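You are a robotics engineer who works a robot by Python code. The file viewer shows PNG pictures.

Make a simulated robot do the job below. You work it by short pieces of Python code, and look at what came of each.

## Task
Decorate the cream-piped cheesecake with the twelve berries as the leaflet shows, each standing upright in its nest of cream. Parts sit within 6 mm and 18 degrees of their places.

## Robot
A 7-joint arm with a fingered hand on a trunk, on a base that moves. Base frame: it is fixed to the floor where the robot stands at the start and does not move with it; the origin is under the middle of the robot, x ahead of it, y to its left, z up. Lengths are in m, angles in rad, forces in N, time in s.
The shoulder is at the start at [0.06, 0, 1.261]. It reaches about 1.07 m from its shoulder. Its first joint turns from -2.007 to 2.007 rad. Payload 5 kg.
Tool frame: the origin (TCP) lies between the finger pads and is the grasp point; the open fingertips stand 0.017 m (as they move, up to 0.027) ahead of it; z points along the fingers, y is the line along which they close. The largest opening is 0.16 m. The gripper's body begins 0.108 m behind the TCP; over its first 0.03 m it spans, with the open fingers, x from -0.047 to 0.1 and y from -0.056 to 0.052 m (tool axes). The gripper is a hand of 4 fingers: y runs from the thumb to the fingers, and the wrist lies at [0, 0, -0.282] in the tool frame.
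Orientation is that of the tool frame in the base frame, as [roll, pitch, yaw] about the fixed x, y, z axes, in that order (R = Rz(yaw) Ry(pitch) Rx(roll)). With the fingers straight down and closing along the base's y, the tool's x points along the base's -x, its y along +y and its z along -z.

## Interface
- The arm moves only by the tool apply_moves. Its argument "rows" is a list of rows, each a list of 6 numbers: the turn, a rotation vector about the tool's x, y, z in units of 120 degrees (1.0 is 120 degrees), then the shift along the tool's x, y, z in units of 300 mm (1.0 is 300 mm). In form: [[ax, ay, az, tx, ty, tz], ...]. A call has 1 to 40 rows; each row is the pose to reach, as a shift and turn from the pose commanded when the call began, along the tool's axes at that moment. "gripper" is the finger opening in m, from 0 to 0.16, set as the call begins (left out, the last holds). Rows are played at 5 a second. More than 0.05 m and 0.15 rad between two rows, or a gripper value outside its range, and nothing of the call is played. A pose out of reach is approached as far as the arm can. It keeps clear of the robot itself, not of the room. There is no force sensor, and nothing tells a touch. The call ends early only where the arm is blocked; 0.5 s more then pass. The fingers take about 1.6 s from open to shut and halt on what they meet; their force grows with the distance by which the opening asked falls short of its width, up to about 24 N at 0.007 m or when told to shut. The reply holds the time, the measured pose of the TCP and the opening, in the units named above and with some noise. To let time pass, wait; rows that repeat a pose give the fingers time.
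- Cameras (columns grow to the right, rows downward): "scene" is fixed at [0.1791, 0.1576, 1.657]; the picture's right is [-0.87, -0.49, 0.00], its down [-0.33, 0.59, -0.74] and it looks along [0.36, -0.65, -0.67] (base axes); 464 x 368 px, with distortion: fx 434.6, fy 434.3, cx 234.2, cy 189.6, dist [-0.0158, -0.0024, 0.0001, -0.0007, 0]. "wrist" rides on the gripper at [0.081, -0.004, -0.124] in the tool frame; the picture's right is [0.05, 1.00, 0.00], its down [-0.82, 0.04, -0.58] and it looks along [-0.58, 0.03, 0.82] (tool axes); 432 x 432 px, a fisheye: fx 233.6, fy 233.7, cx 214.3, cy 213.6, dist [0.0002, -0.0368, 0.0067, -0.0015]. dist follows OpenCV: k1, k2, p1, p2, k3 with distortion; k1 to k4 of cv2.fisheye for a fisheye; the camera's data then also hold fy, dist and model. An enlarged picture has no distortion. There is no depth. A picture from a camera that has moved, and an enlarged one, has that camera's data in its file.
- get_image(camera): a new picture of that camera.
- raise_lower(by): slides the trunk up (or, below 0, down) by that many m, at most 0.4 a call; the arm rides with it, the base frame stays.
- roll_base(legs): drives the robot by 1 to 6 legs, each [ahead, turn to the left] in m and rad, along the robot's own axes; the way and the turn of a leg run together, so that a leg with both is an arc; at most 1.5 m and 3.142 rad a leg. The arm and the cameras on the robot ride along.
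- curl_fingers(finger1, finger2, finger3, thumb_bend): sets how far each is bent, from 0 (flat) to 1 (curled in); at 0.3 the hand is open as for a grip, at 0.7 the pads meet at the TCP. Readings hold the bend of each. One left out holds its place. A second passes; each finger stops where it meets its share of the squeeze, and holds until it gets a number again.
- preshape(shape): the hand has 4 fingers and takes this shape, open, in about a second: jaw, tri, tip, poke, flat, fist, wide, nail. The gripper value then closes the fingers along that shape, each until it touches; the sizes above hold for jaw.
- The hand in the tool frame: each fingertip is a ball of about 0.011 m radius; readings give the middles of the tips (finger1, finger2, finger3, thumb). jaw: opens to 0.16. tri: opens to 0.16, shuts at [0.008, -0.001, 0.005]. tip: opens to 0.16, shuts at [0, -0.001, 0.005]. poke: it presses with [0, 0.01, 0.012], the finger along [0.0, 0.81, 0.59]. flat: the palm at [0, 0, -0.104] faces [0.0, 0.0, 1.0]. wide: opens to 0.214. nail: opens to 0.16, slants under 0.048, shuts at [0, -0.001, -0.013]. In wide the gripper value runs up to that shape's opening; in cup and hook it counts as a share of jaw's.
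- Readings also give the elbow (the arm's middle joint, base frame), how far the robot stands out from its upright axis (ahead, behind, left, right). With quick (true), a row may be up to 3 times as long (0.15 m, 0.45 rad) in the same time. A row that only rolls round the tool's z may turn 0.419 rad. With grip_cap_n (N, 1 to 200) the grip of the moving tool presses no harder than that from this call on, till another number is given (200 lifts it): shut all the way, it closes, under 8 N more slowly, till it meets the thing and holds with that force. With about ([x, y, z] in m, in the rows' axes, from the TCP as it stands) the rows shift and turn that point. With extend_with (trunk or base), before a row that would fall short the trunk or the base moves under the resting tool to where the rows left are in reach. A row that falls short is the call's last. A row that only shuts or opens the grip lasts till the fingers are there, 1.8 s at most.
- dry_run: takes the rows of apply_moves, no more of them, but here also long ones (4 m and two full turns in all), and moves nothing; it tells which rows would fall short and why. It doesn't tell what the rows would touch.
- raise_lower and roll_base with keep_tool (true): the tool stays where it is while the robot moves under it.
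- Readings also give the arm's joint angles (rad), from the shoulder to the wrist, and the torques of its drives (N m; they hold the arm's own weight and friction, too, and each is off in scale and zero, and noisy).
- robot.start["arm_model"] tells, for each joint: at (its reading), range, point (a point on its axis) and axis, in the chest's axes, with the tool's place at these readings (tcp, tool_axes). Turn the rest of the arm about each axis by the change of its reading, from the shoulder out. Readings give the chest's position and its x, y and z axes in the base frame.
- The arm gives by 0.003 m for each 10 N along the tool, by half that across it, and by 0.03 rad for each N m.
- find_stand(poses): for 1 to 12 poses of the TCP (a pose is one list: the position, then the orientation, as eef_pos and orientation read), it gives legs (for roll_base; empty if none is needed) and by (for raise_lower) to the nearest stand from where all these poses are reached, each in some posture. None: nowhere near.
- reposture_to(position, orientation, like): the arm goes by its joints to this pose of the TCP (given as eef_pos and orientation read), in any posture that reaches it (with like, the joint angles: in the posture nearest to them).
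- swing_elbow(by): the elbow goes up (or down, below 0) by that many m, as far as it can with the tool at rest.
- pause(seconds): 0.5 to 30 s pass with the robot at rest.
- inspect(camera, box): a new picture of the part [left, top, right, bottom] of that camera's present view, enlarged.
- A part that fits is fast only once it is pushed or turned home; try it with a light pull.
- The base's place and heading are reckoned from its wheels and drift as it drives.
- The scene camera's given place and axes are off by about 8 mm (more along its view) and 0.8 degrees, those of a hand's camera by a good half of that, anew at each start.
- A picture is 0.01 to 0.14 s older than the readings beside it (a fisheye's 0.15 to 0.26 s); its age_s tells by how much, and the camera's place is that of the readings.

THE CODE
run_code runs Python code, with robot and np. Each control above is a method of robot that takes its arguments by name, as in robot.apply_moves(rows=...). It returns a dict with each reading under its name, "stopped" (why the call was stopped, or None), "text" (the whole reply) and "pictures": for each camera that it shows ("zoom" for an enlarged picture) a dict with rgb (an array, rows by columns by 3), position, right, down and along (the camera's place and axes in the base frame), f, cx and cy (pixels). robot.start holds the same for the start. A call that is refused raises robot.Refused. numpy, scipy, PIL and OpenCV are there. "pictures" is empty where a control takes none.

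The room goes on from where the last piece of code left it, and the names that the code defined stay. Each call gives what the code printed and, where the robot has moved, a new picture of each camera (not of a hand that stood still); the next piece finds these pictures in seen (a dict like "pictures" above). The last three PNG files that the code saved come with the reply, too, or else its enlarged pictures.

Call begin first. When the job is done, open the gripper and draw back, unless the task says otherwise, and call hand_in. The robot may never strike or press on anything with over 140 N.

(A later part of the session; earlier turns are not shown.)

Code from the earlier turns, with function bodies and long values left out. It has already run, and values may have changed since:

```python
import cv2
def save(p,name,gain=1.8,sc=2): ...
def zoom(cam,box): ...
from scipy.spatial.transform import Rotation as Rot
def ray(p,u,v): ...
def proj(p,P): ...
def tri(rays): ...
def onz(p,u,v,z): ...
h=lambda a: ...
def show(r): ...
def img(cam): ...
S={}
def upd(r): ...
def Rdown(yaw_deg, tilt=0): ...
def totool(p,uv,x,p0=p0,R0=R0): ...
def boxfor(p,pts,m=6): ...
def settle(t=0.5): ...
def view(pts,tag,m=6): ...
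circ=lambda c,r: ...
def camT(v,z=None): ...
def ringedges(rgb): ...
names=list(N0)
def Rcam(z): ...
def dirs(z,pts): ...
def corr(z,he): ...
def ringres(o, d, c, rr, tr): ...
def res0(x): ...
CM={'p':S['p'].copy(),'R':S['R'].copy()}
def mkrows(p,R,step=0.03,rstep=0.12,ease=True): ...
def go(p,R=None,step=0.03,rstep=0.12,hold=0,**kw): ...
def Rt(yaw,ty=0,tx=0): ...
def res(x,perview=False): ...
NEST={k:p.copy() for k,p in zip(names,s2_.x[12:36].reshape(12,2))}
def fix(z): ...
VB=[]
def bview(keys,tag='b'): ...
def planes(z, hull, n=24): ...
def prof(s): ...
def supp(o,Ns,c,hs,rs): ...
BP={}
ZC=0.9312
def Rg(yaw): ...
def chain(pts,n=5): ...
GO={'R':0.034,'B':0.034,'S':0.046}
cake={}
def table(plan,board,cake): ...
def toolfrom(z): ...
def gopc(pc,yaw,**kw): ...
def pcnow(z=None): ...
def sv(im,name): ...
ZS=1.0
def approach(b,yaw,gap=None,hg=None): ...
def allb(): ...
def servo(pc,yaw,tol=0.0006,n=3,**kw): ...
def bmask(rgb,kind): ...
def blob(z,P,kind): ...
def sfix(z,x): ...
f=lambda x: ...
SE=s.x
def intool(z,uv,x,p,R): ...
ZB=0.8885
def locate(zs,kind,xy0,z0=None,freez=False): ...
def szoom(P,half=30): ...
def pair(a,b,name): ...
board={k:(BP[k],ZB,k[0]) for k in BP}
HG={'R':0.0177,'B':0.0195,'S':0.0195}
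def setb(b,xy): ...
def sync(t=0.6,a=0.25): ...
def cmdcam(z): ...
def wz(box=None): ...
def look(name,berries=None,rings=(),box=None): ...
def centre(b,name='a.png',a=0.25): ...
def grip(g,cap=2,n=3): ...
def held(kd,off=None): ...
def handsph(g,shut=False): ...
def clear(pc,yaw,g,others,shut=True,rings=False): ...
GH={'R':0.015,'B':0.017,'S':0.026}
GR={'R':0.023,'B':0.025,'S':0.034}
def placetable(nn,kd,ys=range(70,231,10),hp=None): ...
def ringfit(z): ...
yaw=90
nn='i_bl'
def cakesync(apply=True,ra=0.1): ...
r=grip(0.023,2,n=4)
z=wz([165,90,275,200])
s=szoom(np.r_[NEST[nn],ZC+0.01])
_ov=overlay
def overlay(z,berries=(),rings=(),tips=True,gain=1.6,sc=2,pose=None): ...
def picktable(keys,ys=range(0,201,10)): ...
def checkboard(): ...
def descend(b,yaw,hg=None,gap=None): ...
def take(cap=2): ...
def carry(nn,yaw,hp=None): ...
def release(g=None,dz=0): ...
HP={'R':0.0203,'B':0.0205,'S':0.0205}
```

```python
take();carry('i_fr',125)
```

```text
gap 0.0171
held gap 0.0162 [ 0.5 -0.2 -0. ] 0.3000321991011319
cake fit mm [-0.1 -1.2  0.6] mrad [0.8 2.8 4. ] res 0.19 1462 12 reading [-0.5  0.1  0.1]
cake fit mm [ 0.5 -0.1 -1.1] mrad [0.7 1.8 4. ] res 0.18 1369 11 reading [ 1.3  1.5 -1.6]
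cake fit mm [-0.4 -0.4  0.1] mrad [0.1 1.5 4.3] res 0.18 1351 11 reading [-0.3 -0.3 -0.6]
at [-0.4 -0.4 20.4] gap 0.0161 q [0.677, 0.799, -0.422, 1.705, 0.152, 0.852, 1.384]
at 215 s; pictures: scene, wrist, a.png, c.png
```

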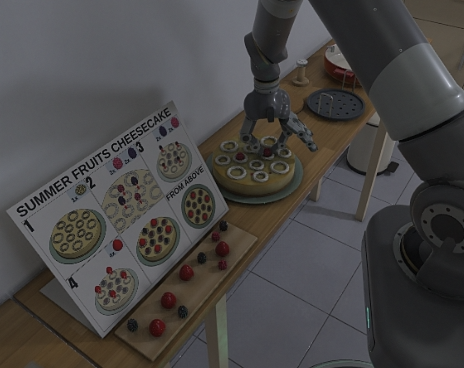

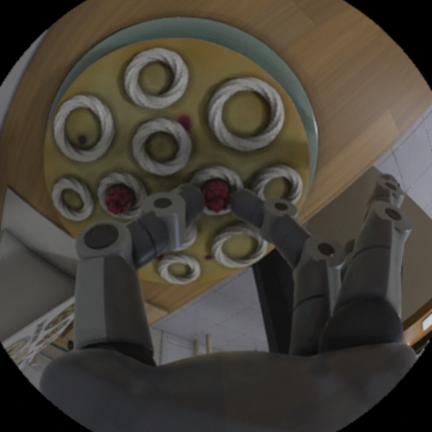

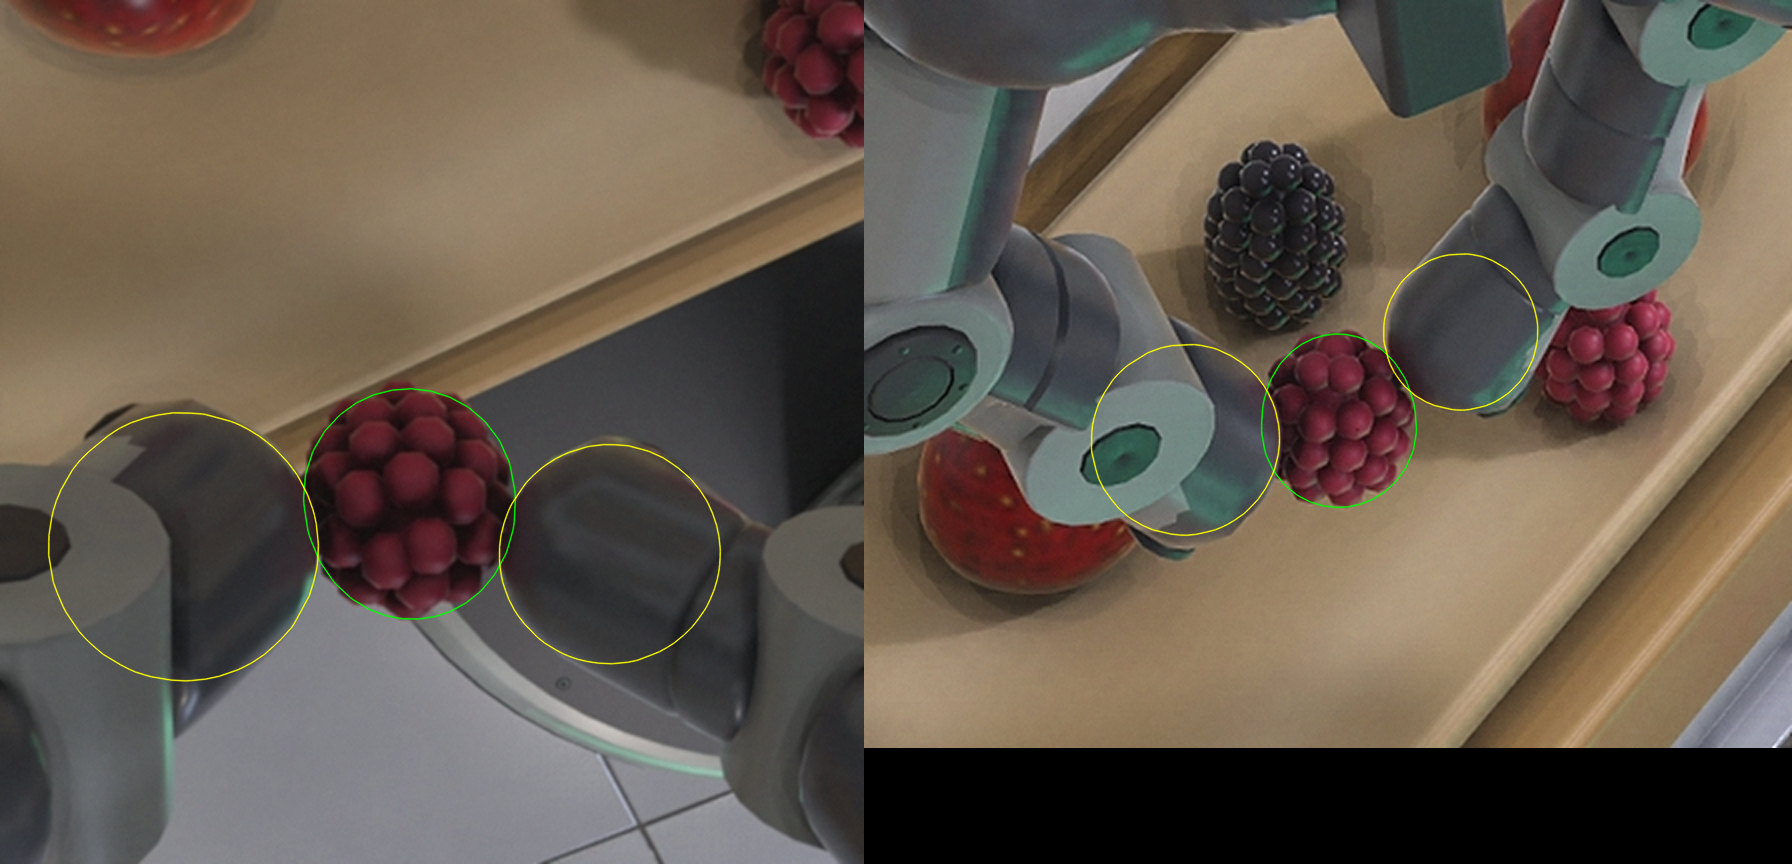

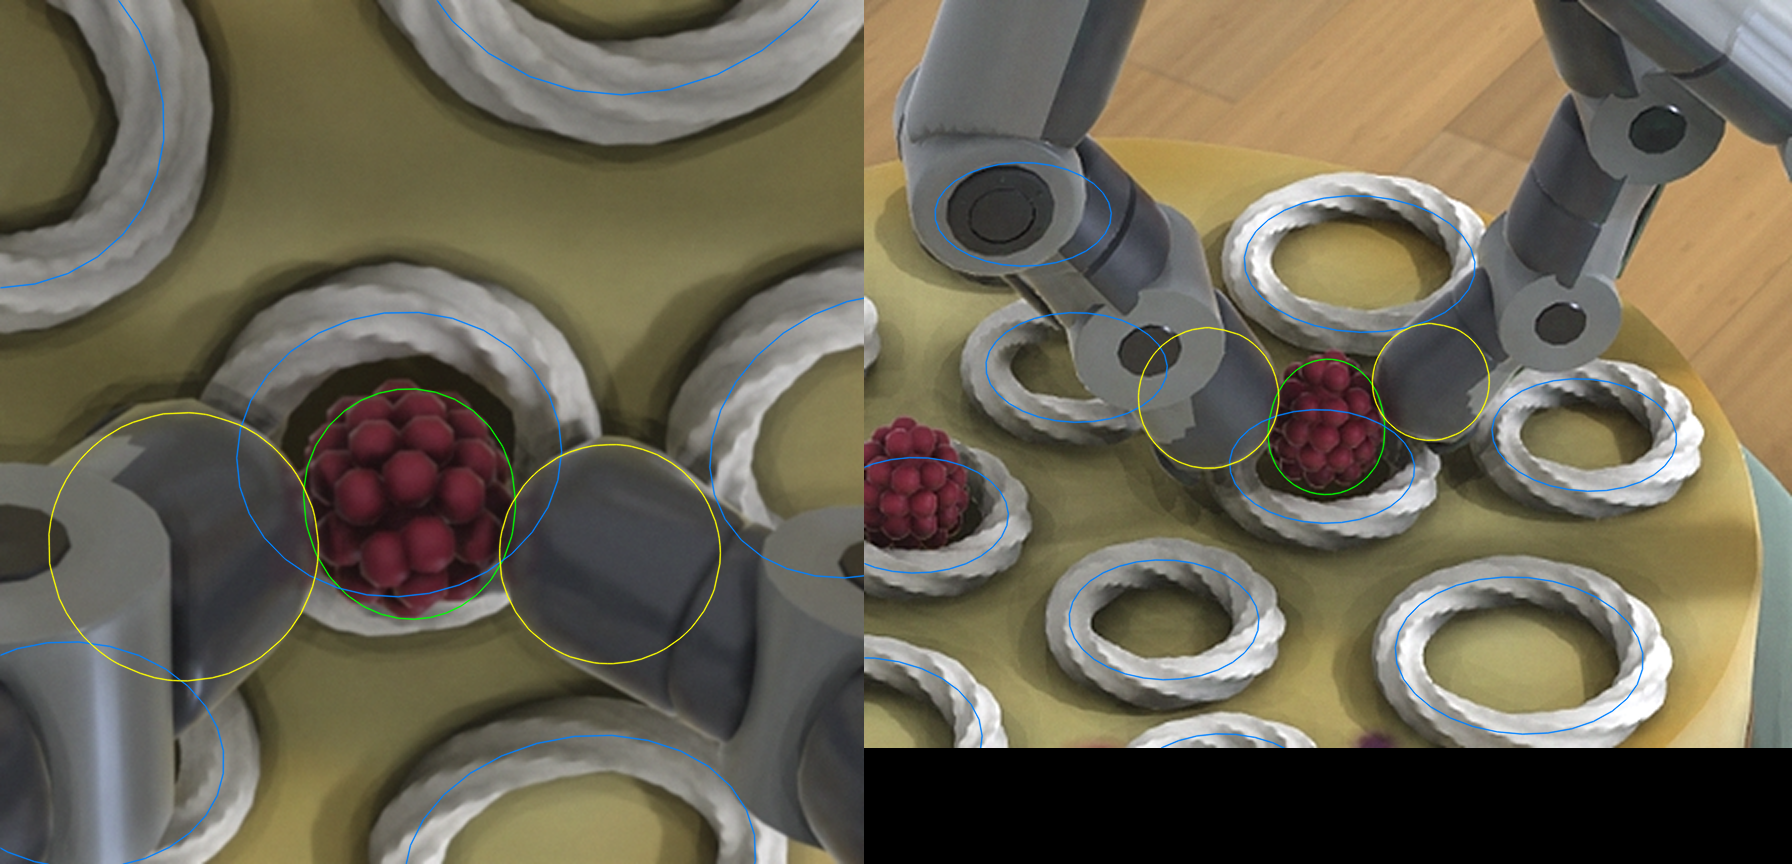

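```python
release(0.024)
picktable(['B1','B2','B3','B4']);placetable('i_fl','B',range(30,241,10));placetable('i_br','B',range(30,241,10))
```

```text
cake fit mm [-0.2  1.4  0.6] mrad [0.8 0.7 3.8] res 0.22 1504 12 reading [0.  3.3 0.1]
placed i_fr [ 0.5 -0.9] 0.22438689569120035
B1 0:-8R4 10:-7R4 20:-4R4 30:0R4 40:3R2 50:-1le 60:-6le 70:-9le 80:-11le 90:-11le 100:-9le 110:-5le 120:0le 130:4le 140:2R4 150:-2R4 160:-10ca 170:-11ca 180:-12R4 190:-11ca 200:-11ca
B2 0:-7S2 10:-5S3 20:-4S3 30:5B3 40:11B3 50:13le 60:8le 70:5le 80:3le 90:1R2 100:0R2 110:1R2 120:3S1 130:-2S1 140:-6S1 150:-7S1 160:-5S2 170:-8S2 180:-7S2 190:-5le 200:-10le
B3 0:5S4 10:11S4 20:8S3 30:4S3 40:0S3 50:-5S3 60:-10S3 70:-12S3 80:-13S3 90:-12S3 100:-9S3 110:-5S3 120:0S3 130:4S3 140:1S4 150:-1S4 160:-1S4 170:0S4 180:4S4 190:5S2 200:5S2
B4 0:19S4 10:22le 20:18le 30:14le 40:11le 50:5le 60:0le 70:-2le 80:-3le 90:-3le 100:-6S4 110:-9S4 120:-8S4 130:-3S4 140:2S4 150:3B3 160:8B3 170:12le 180:2le 190:-10le 200:-11le
i_fl own ring 0.4 30:12/3.0 40:16/3.1 50:12/3.0 60:8/3.1 70:5/1.3 80:4/1.1 90:4/1.0 100:6/1.5 110:9/3.6 120:12/7.1 130:16/6.2 140:14/5.3 150:9/5.1 160:6/4.9 170:4/4.8 180:5/4.7 190:7/1.3 200:10/-1.2 210:14/-2.1 220:18/-1.9 230:14/-2.1 240:9/-0.9
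i_br own ring 0.4 30:14/-2.1 40:18/-1.9 50:14/-2.1 60:9/-0.9 70:6/1.9 80:4/4.8 90:5/4.7 100:7/5.0 110:10/5.1 120:15/5.3 130:16/6.5 140:12/6.4 150:8/3.1 160:5/1.3 170:4/1.1 180:4/1.0 190:6/1.5 200:9/3.4 210:12/3.0 220:16/3.1 230:12/3.0 240:8/3.2
at 221 s; pictures: scene, wrist, a.png
```

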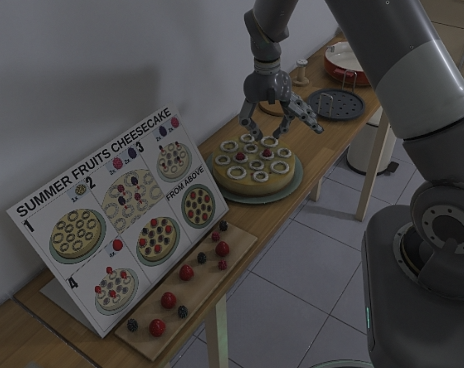

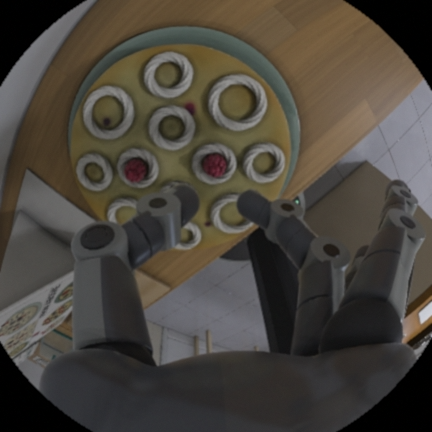

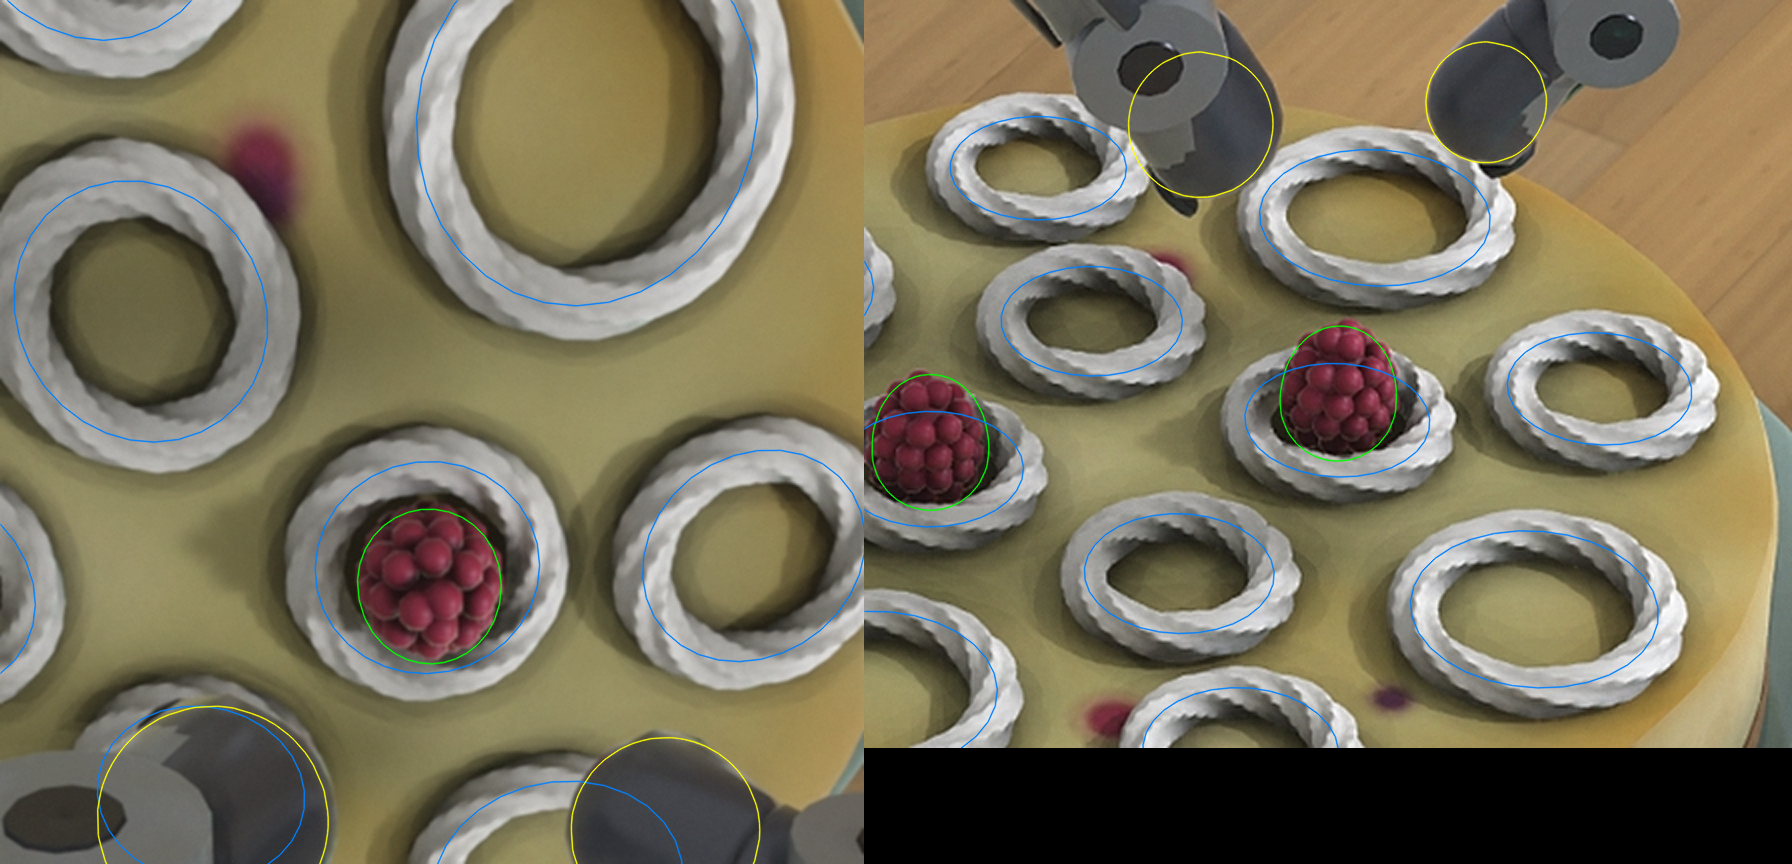

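```python
def topmap(ws,z0,x0=0.35,x1=0.85,y0=-0.25,y1=0.25,res=0.0008):
    xs=np.arange(x1,x0,-res);ys=np.arange(y1,y0,-res);X,Y=np.meshgrid(xs,ys,indexing='ij');P=np.c_[X.ravel(),Y.ravel(),np.full(X.size,z0)]
    out=[]
    for w in ws:
        wf=fix(w);uv=proj(wf,P).reshape(*X.shape,2).astype(np.float32)
        im=np.clip(cv2.remap(w['rgb'],uv[...,0],uv[...,1],cv2.INTER_CUBIC)*1.7,0,255).astype(np.uint8)
        for x in np.arange(0.4,0.85,0.1):
            i=int((x1-x)/res);im[i,::4]=(0,255,255);cv2.putText(im,'%.1f'%x,(2,i-2),0,0.4,(0,255,255))
        for y in np.arange(-0.2,0.25,0.1):
            j=int((y1-y)/res);im[::4,j]=(0,255,255);cv2.putText(im,'%.1f'%y,(j+2,12),0,0.4,(0,255,255))
        out.append(im);print(wf['position'])
    return np.hstack(out)
sv(topmap([VB[7]['w'],VB[0]['w']],0.878),'a.png')
save(VB[7]['w'],'b.png',1.7)
```

```text
[ 0.5458 -0.2439  1.126 ]
[ 0.4988 -0.4818  1.1554]
at 221 s; pictures: a.png, b.png
```

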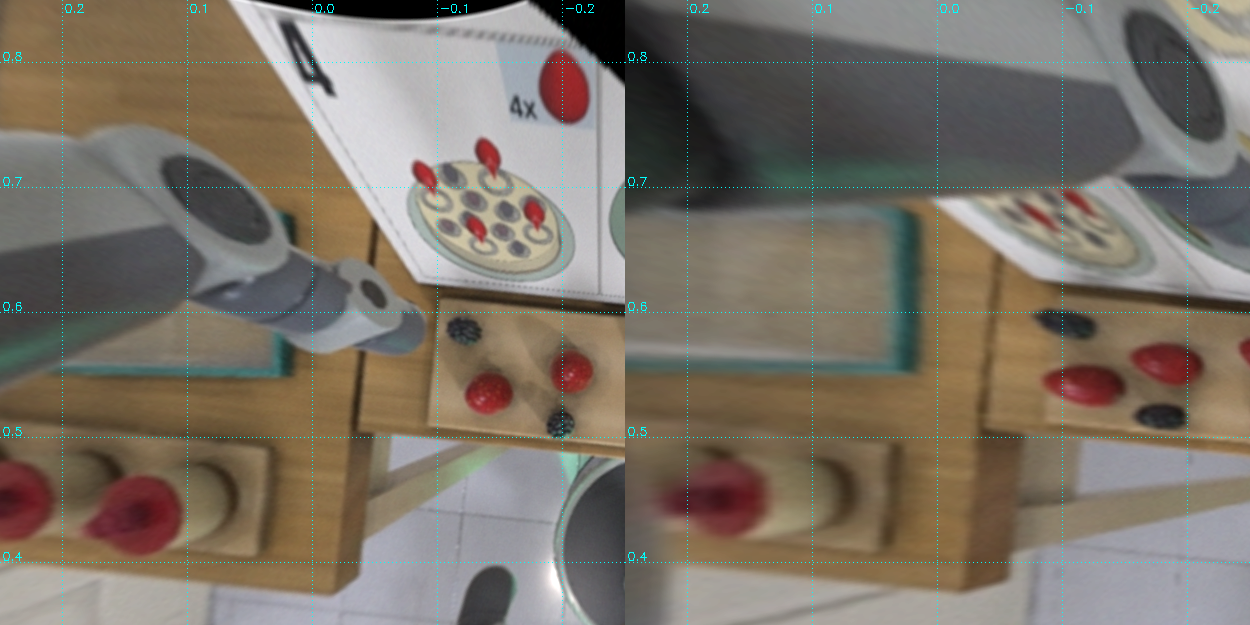

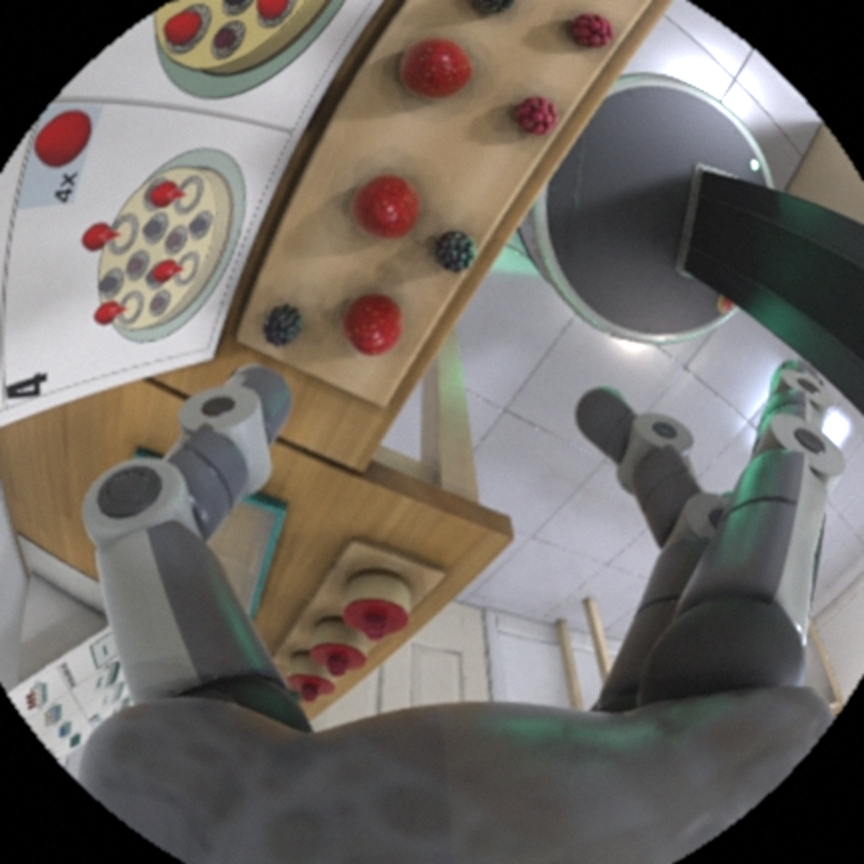

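```python
VIA=np.array([0.47,-0.52,1.04])
def spin(yaw,**kw):
    y0=S['yaw'];gopc(VIA,y0,step=0.025,**kw);n=int(np.ceil(abs(yaw-y0)/130))
    for k in range(1,n+1):
        gopc(VIA,y0+(yaw-y0)*k/n,rstep=0.14);S['yaw']=y0+(yaw-y0)*k/n
    print('spun',S['r']['joint angles'])
def descend(b,yaw,hg=None,gap=None):
    kd=b[0];hg=hg or HG[kd];gap=gap or GO[kd];S['hg']=hg;S['b']=b
    p=pcnow()
    if p[2]<ZS-0.01: gopc(np.r_[p[:2],ZS],S['yaw'])
    if abs(yaw-S['yaw'])>60: spin(yaw,gripper=gap)
    elif p[1]<-0.52 and p[0]>0.56: gopc(np.r_[0.53,-0.55,ZS],(S['yaw']+yaw)/2,gripper=gap)
    gopc(np.r_[BP[b]-[0.025,0],0.985],yaw,gripper=gap,grip_cap_n=2);S['yaw']=yaw
    sync(a=0.4)
    gopc(np.r_[BP[b],0.95],yaw,step=0.02);w,d,dr=sync(a=0.4)
    z=wz();x,e=locate([z],kd,BP[b]);print('hover',d,dr,'located',x,e,'was',BP[b],'q',S['r']['joint angles'])
    zz=wz([110,70,330,290]);sv(overlay(zz,allb()),'b.png')
    assert x is not None and e<0.7 and np.linalg.norm(x[:2]-BP[b])<0.004,'berry moved'
    setb(b,x)
    gopc(np.r_[BP[b],ZB+hg+0.007],yaw,step=0.01);w,d,dr=sync(a=0.3)
    z=wz();x,e=locate([z],kd,BP[b]);print('mid',d,dr,x,e)
    if x is not None and e<0.7 and np.linalg.norm(x[:2]-BP[b])<0.003:setb(b,x)
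    gopc(np.r_[BP[b],ZB+hg],yaw,step=0.004);x,off=centre(b)
    if off is not None and 0.0005<np.linalg.norm(off)<0.003:
        gopc(np.r_[BP[b],ZB+hg],yaw);x,off=centre(b,a=0.15)
    return x,off
def carry(nn,yaw,hp=None):
    kd=S['b'][0];hp=hp or HP[kd];S['nn']=nn
    gopc(np.r_[pcnow()[:2]-[0.02,0],ZS+0.005],S['yaw'],step=0.02)
    if abs(yaw-S['yaw'])>60: spin(yaw)
    else: gopc(np.r_[0.54,-0.56,ZS+0.005],(S['yaw']+yaw)/2,step=0.025)
    gopc(np.r_[NEST[nn],ZS+0.005],yaw,step=0.025);S['yaw']=yaw
    gopc(np.r_[NEST[nn],ZC+0.055],yaw,step=0.012);cakesync()
    gopc(np.r_[NEST[nn],ZC+hp+0.007],yaw,step=0.008);cakesync()
    gopc(np.r_[NEST[nn],ZC+hp],yaw,step=0.003);cakesync()
    print('at',((pcnow()-np.r_[NEST[nn],ZC])*1000).round(1),'gap',S['r']['finger_gap'],'q',S['r']['joint angles']);look('c.png',held(kd),names)
HG['B']=0.020;HP['B']=0.0208
x,off=descend('B4',385)
```

```text
spun [1.152, 0.297, 0.33, 2.239, -0.302, 0.775, -2.609]
hover [-0.   0.5 -0.5] [-1.4  1.4  3.5] located [ 0.5825 -0.1312 -0.0004] 0.262725762147264 was [ 0.582  -0.1313] q [0.241, 0.67, 0.344, 1.941, -0.463, 0.674, -1.552]
mid [0.5 0.3 0.8] [-1.4  0.5  3.1] [ 0.5817 -0.1321 -0.0004] 0.2754638237093196
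down [ 0.6 -0.3 -0.2] [-1.4  0.9  3.2] h 20.0 berry in tool (mm) [-0.7  0.3  0. ] 0.35030801275968976 gap 0.0331 [[0.0002, 0.0275, 0.0074], [-0.0001, -0.0299, 0.0036]]
down [ 0.8  0.1 -0. ] [-1.3  0.6 -5.3] h 20.0 berry in tool (mm) [0.3 0.3 0. ] 0.19938479166328432 gap 0.0331 [[0.0002, 0.0275, 0.0074], [-0.0001, -0.0299, 0.0036]]
at 247 s; pictures: scene, wrist, b.png, a.png
```

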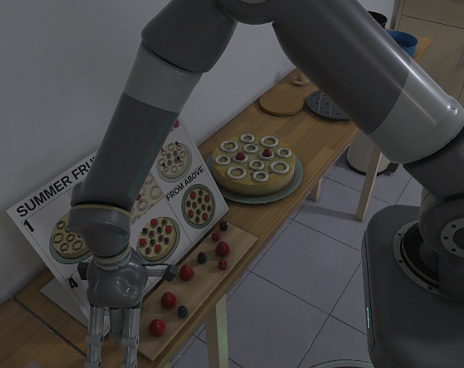

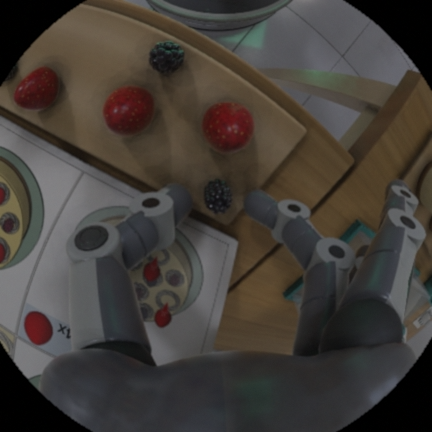

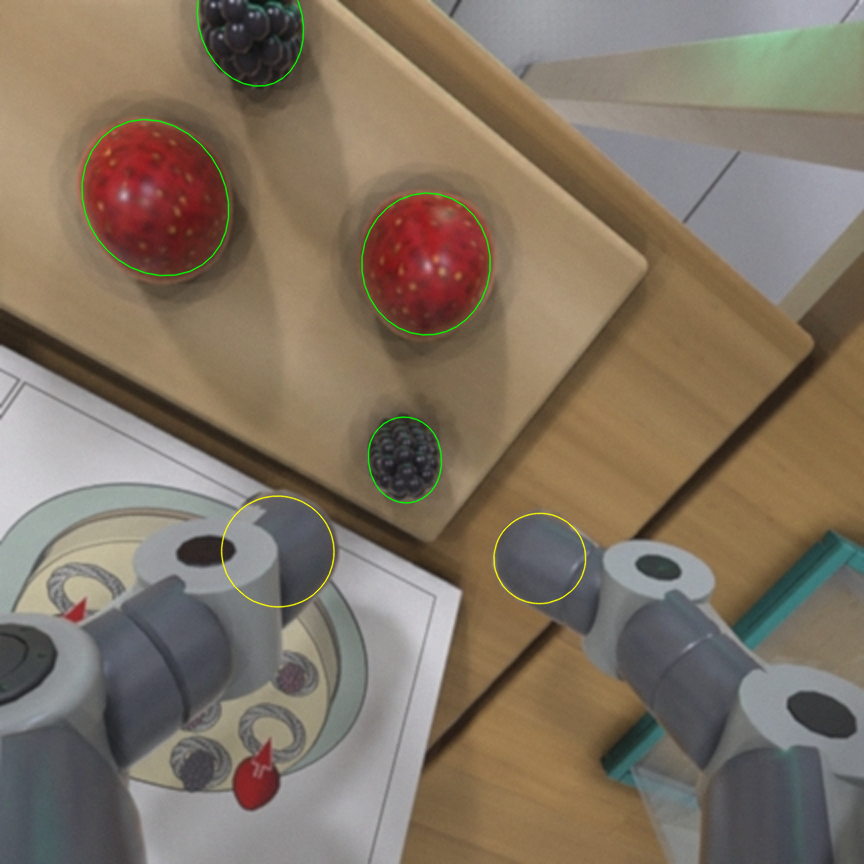

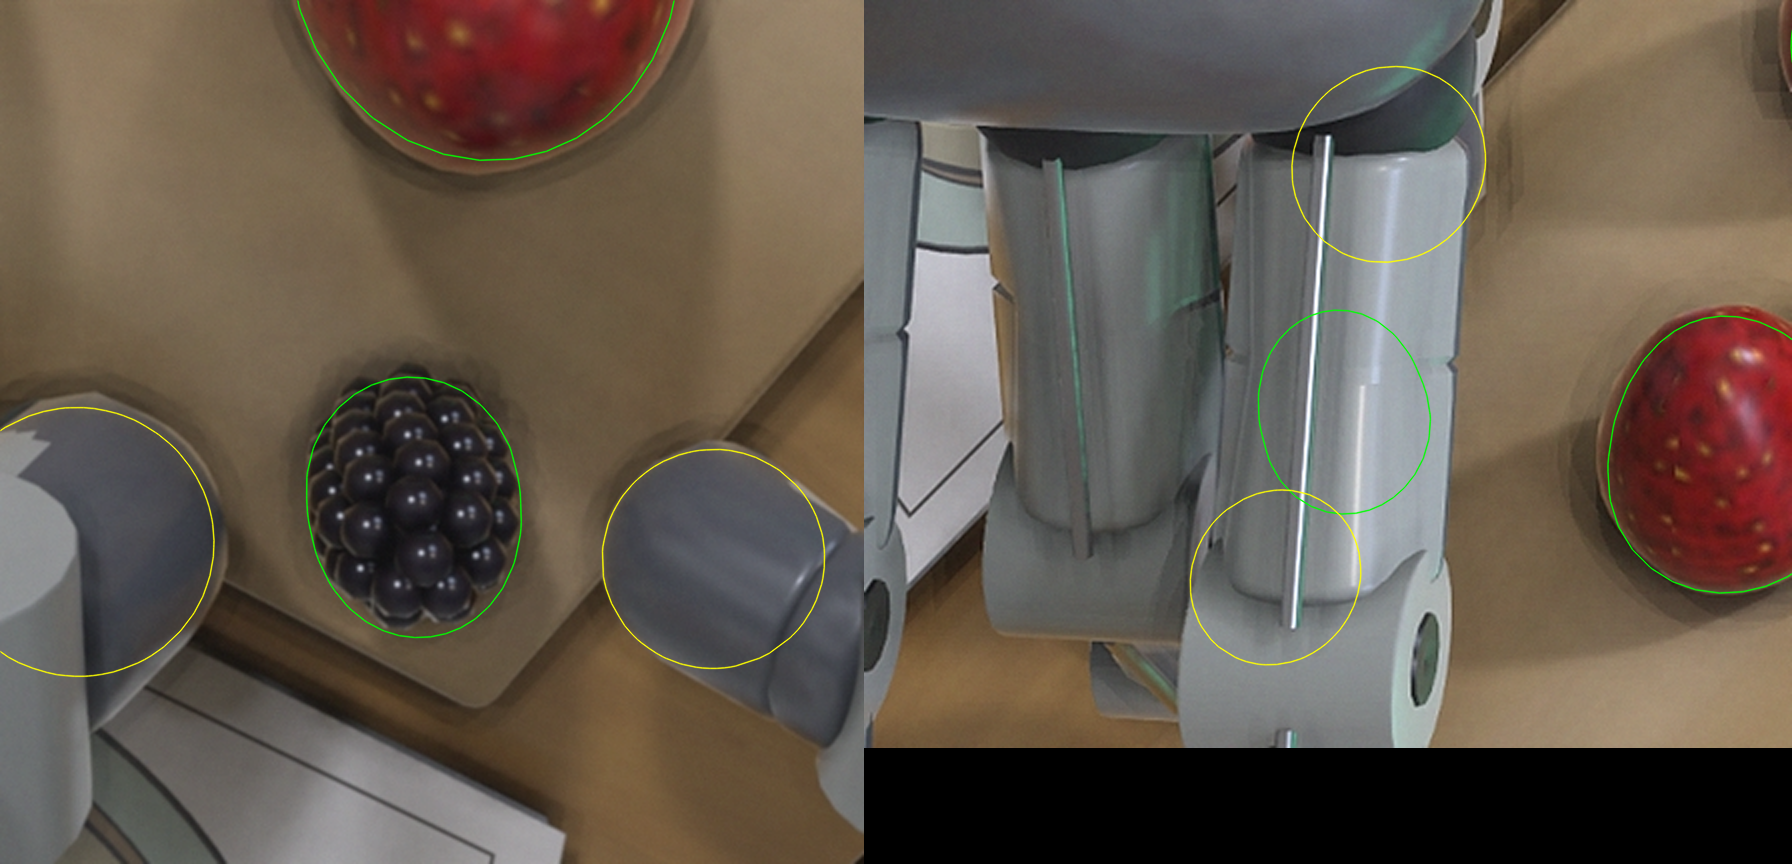

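```python
def bmask(rgb,kind):
    im=cv2.GaussianBlur(rgb,(0,0),1.0).astype(float);r,g,b=im[...,0],im[...,1],im[...,2]
    if kind=='B':
        bg=np.median(r[b<0.72*r]) if (b<0.72*r).any() else 80
        m=((b/(r+1)>0.80)&(im.max(2)<80))|((r<0.45*bg)&(b>0.62*r))
    else: m=(g/(r+1)<(0.62 if kind=='R' else 0.66))
    m=cv2.morphologyEx(m.astype(np.uint8),cv2.MORPH_CLOSE,np.ones((5,5),np.uint8))
    return cv2.morphologyEx(m,cv2.MORPH_OPEN,np.ones((5,5),np.uint8))
z=wz();x,e=locate([z],'B',BP['B4']);print(x,e,CM['R'].T@(np.r_[x[:2],pcnow()[2]]-pcnow())*1000)
im=overlay(z,[(np.r_[x[:2],ZB],'B')],gain=2.2);cv2.polylines(im,[S['hull']*2],True,(255,0,255),1);sv(im,'b.png')
```

```text
[ 0.5815 -0.132   0.0001] 0.274440089985757 [1.0342 0.0191 0.001 ]
at 247 s; pictures: b.png
```

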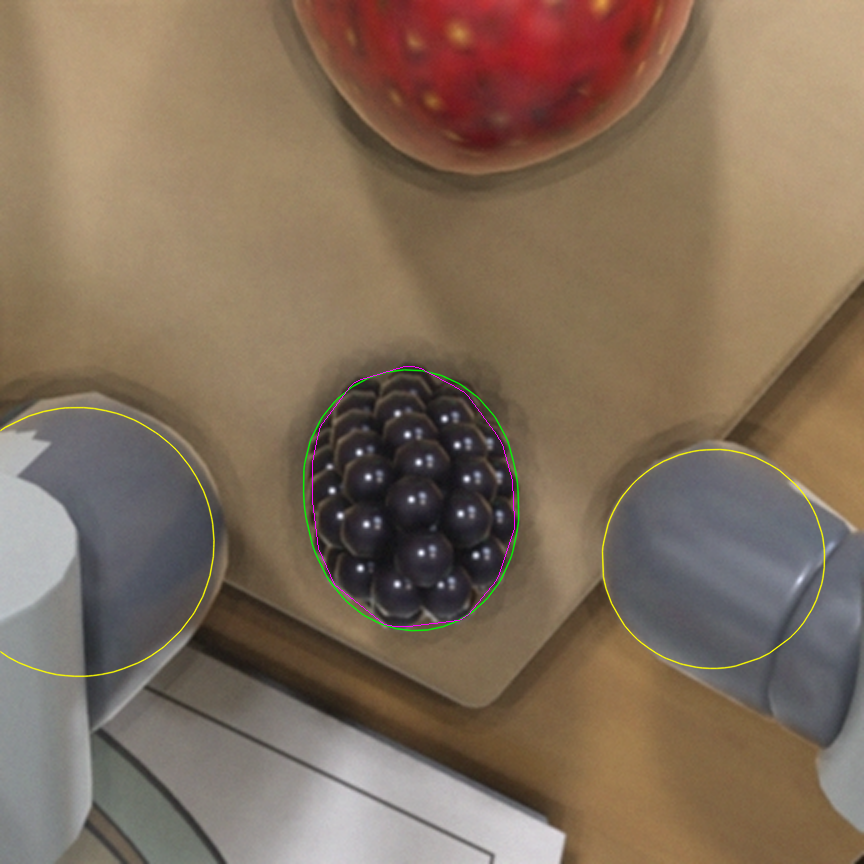

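```python
setb('B4',x);gopc(np.r_[BP['B4'],ZB+S['hg']],385);x,off=centre('B4','b.png',a=0.1)
assert np.linalg.norm(off)<0.0009
take()
```

```text
down [ 1.  -0.5  0.1] [-1.6  0.7 -6.2] h 20.0 berry in tool (mm) [0.1 0.1 0. ] 0.2595966578949606 gap 0.0331 [[0.0002, 0.0275, 0.0074], [-0.0001, -0.0299, 0.0036]]
gap 0.0162
held gap 0.0162 None None
at 253 s; pictures: scene, wrist, b.png, a.png
```

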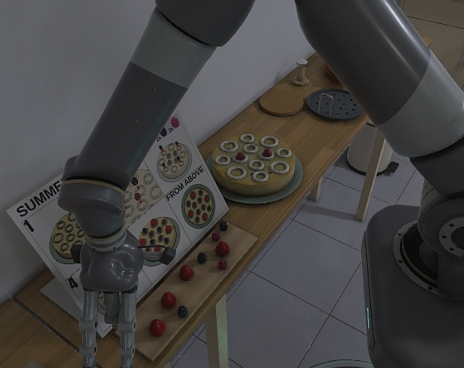

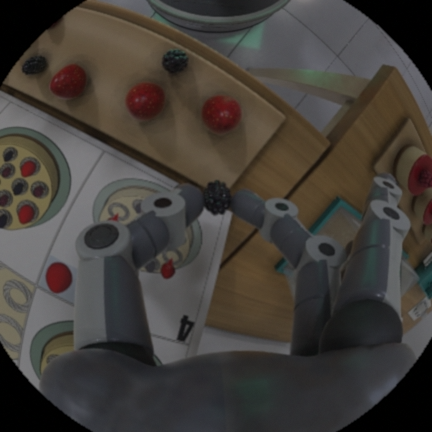

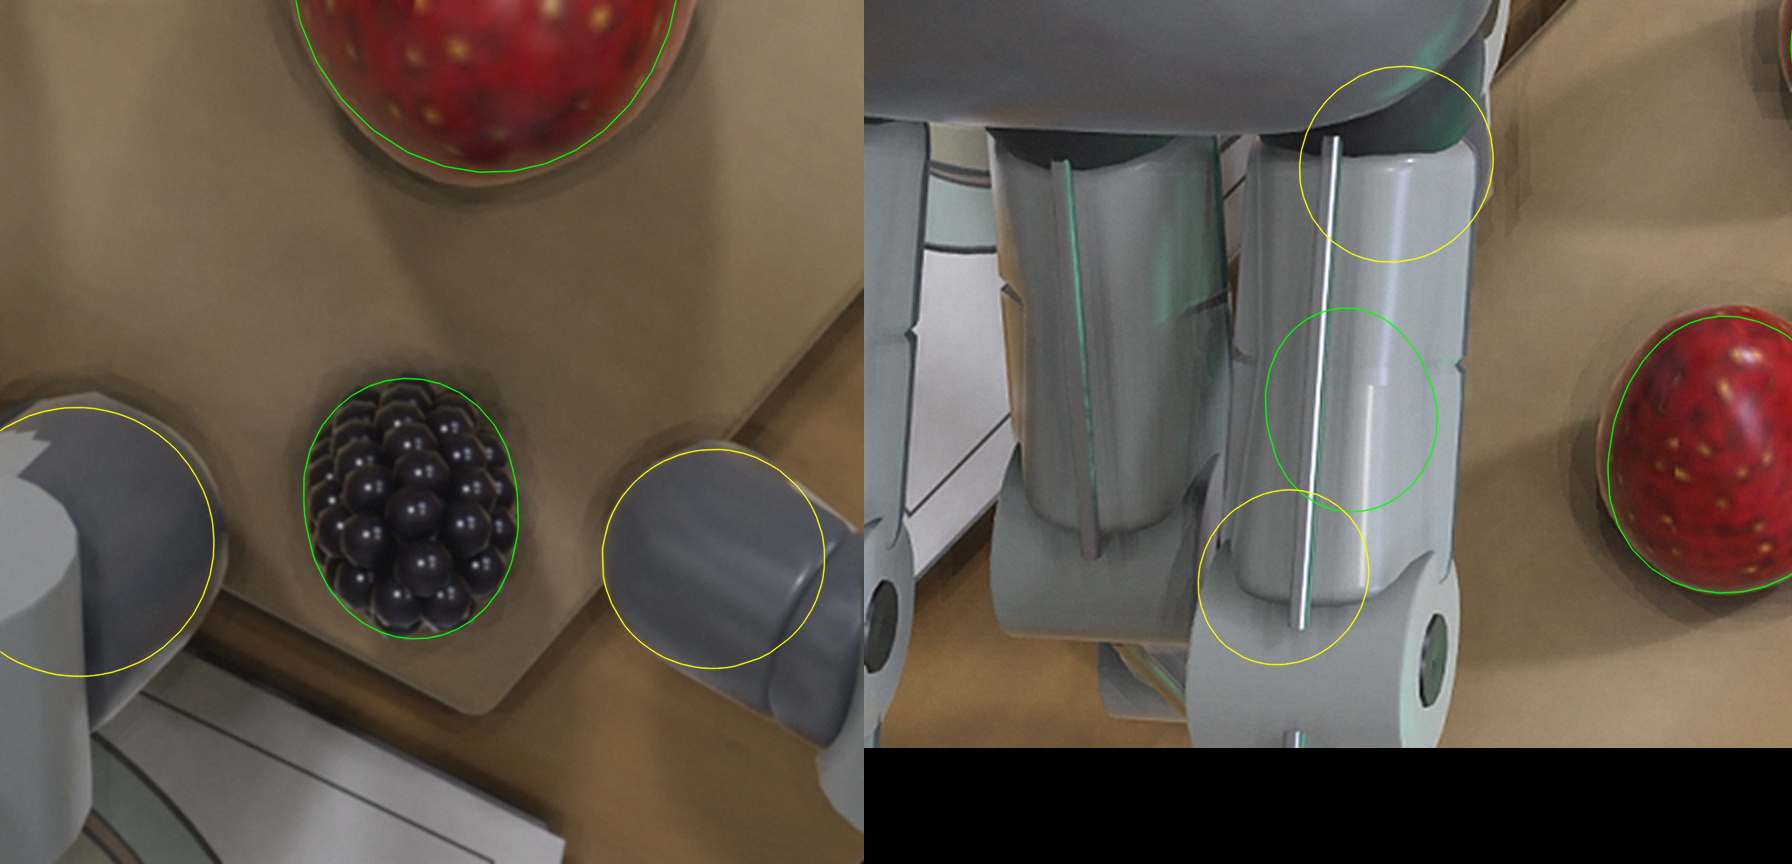

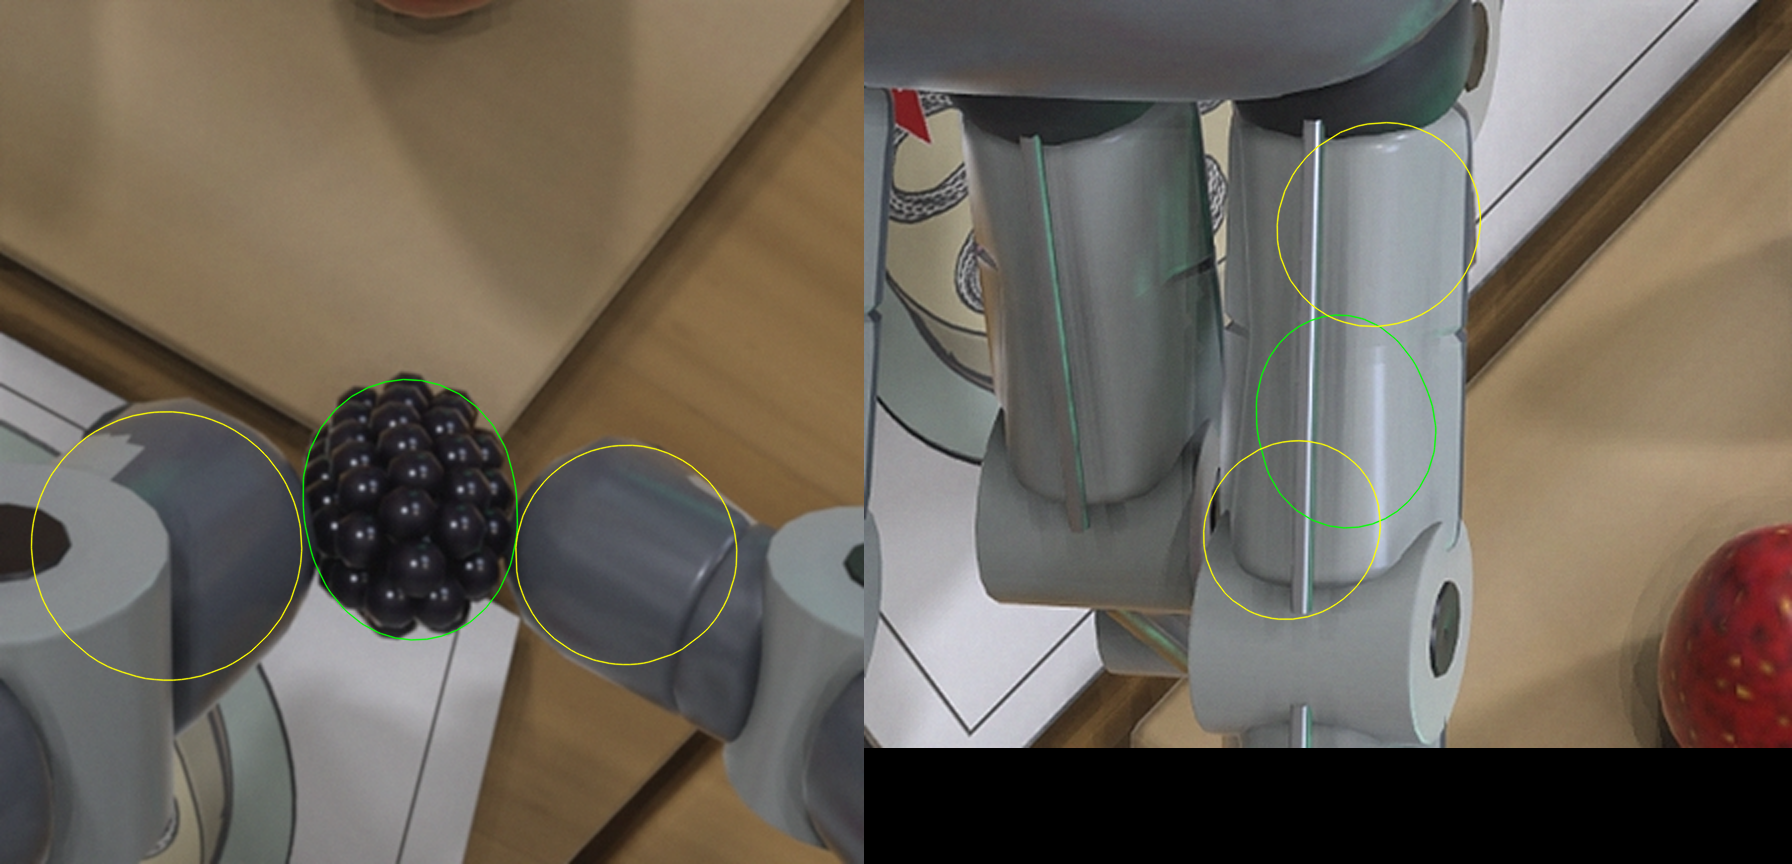

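```python
carry('i_br',130)
```

```text
spun [0.286, 0.307, -0.557, 2.264, 0.0, 0.745, 1.62]
cake fit mm [ 0.1 -0.7  0.8] mrad [ 5.7 -1.5  1. ] res 0.21 1277 12 reading [ 0.5  0.7 -0.6]
cake fit mm [ 0.3 -0.9  0.3] mrad [ 5.2 -1.4  1.1] res 0.19 1255 12 reading [ 1.5 -0.6 -1.7]
cake fit mm [-0.4  0.9 -0.1] mrad [ 4.2 -1.2  1.3] res 0.20 1229 12 reading [ 0.1  2.2 -0.1]
at [-0.4  0.9 20.7] gap 0.0162 q [0.653, 0.881, -0.429, 1.539, 0.134, 0.955, 1.325]
at 279 s; pictures: scene, wrist, c.png
```

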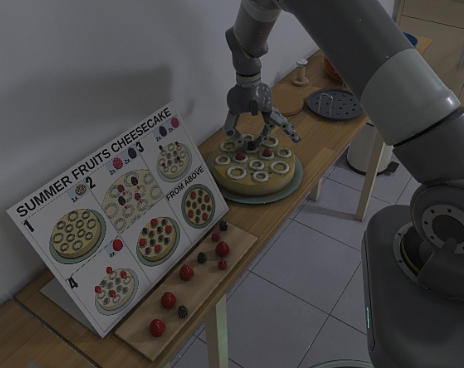

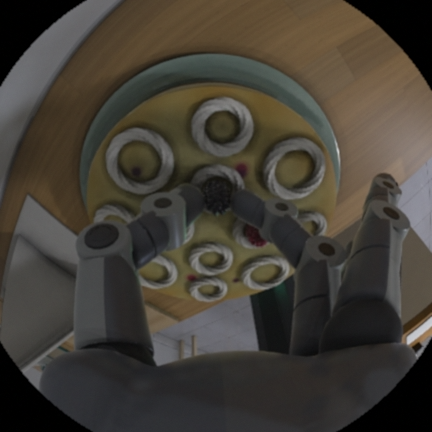

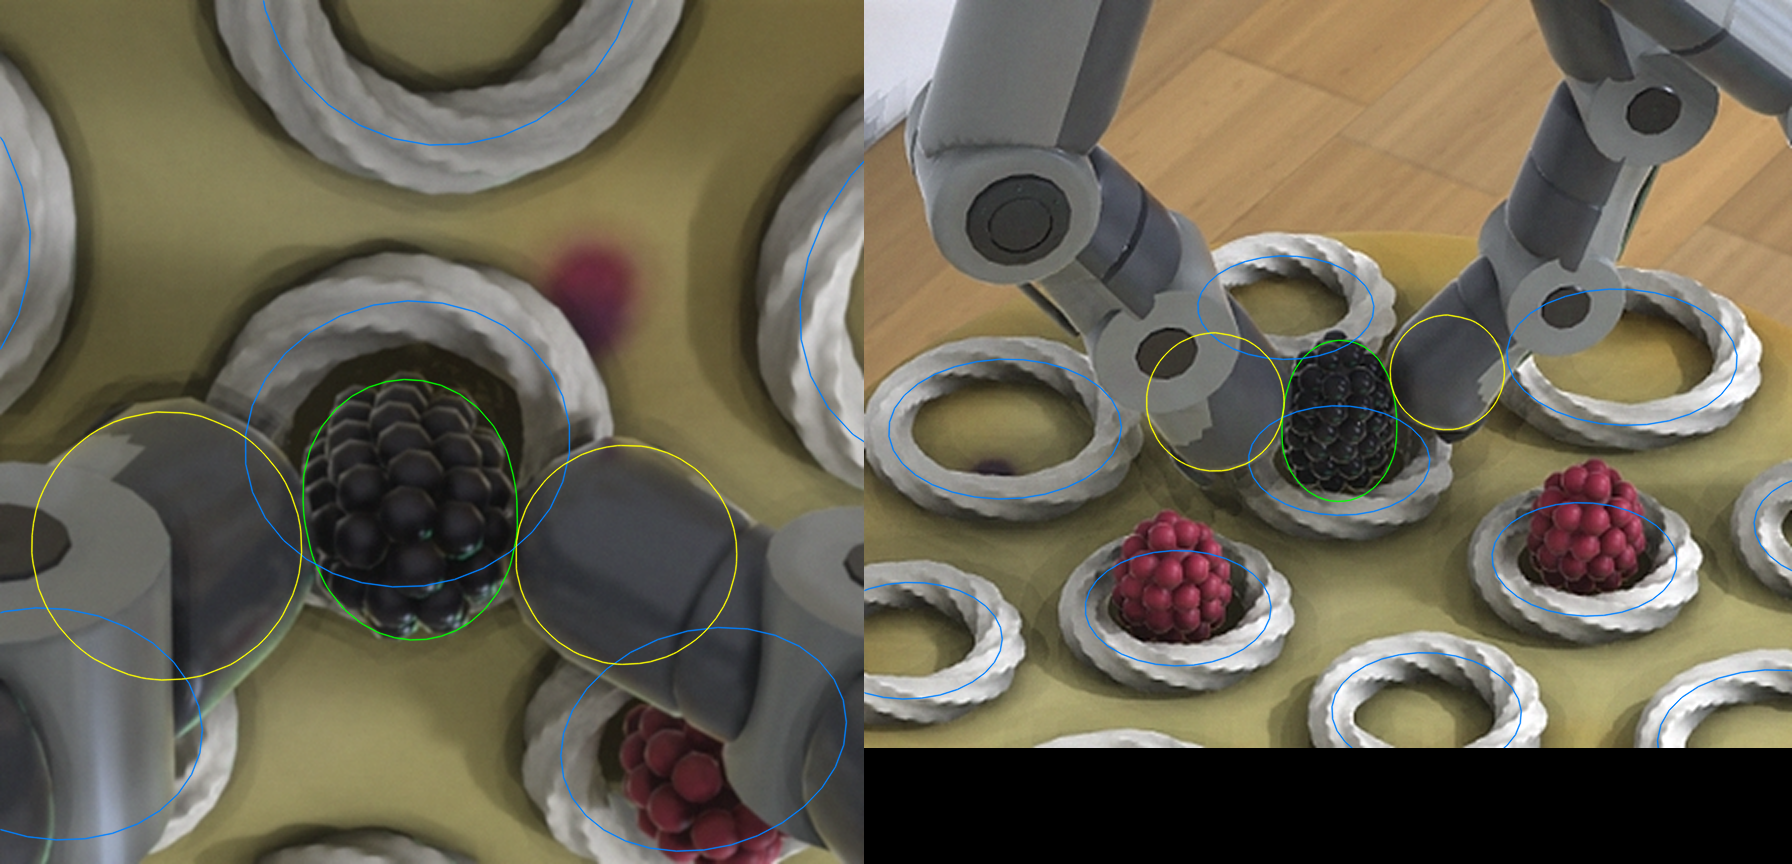

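```python
gopc(np.r_[NEST['i_br']+[0,0.0002],ZC+0.0206],130);settle(0.5)
release(0.025)
picktable(['B2','B3'],range(-10,71,5))
```

```text
cake fit mm [ 0.  -0.1  0.2] mrad [ 6.7 -1.6  1. ] res 0.23 1268 12 reading [ 0.6 -0.1 -0.4]
placed i_br [ 4.3 -1.4] 0.6896834276982899
B2 -10:-8S2 -5:-8S2 0:-7S2 5:-5S2 10:-5S3 15:-8S3 20:-4S3 25:3S3 30:5B3 35:6B3 40:11B3 45:15S2 50:13le 55:11le 60:8le 65:7le 70:5le
B3 -10:0S4 -5:2S4 0:5S4 5:8S4 10:11S4 15:9S3 20:8S3 25:6S3 30:4S3 35:1S3 40:0S3 45:-3S3 50:-5S3 55:-7S3 60:-10S3 65:-11S3 70:-12S3
at 286 s; pictures: scene, wrist, a.png
```

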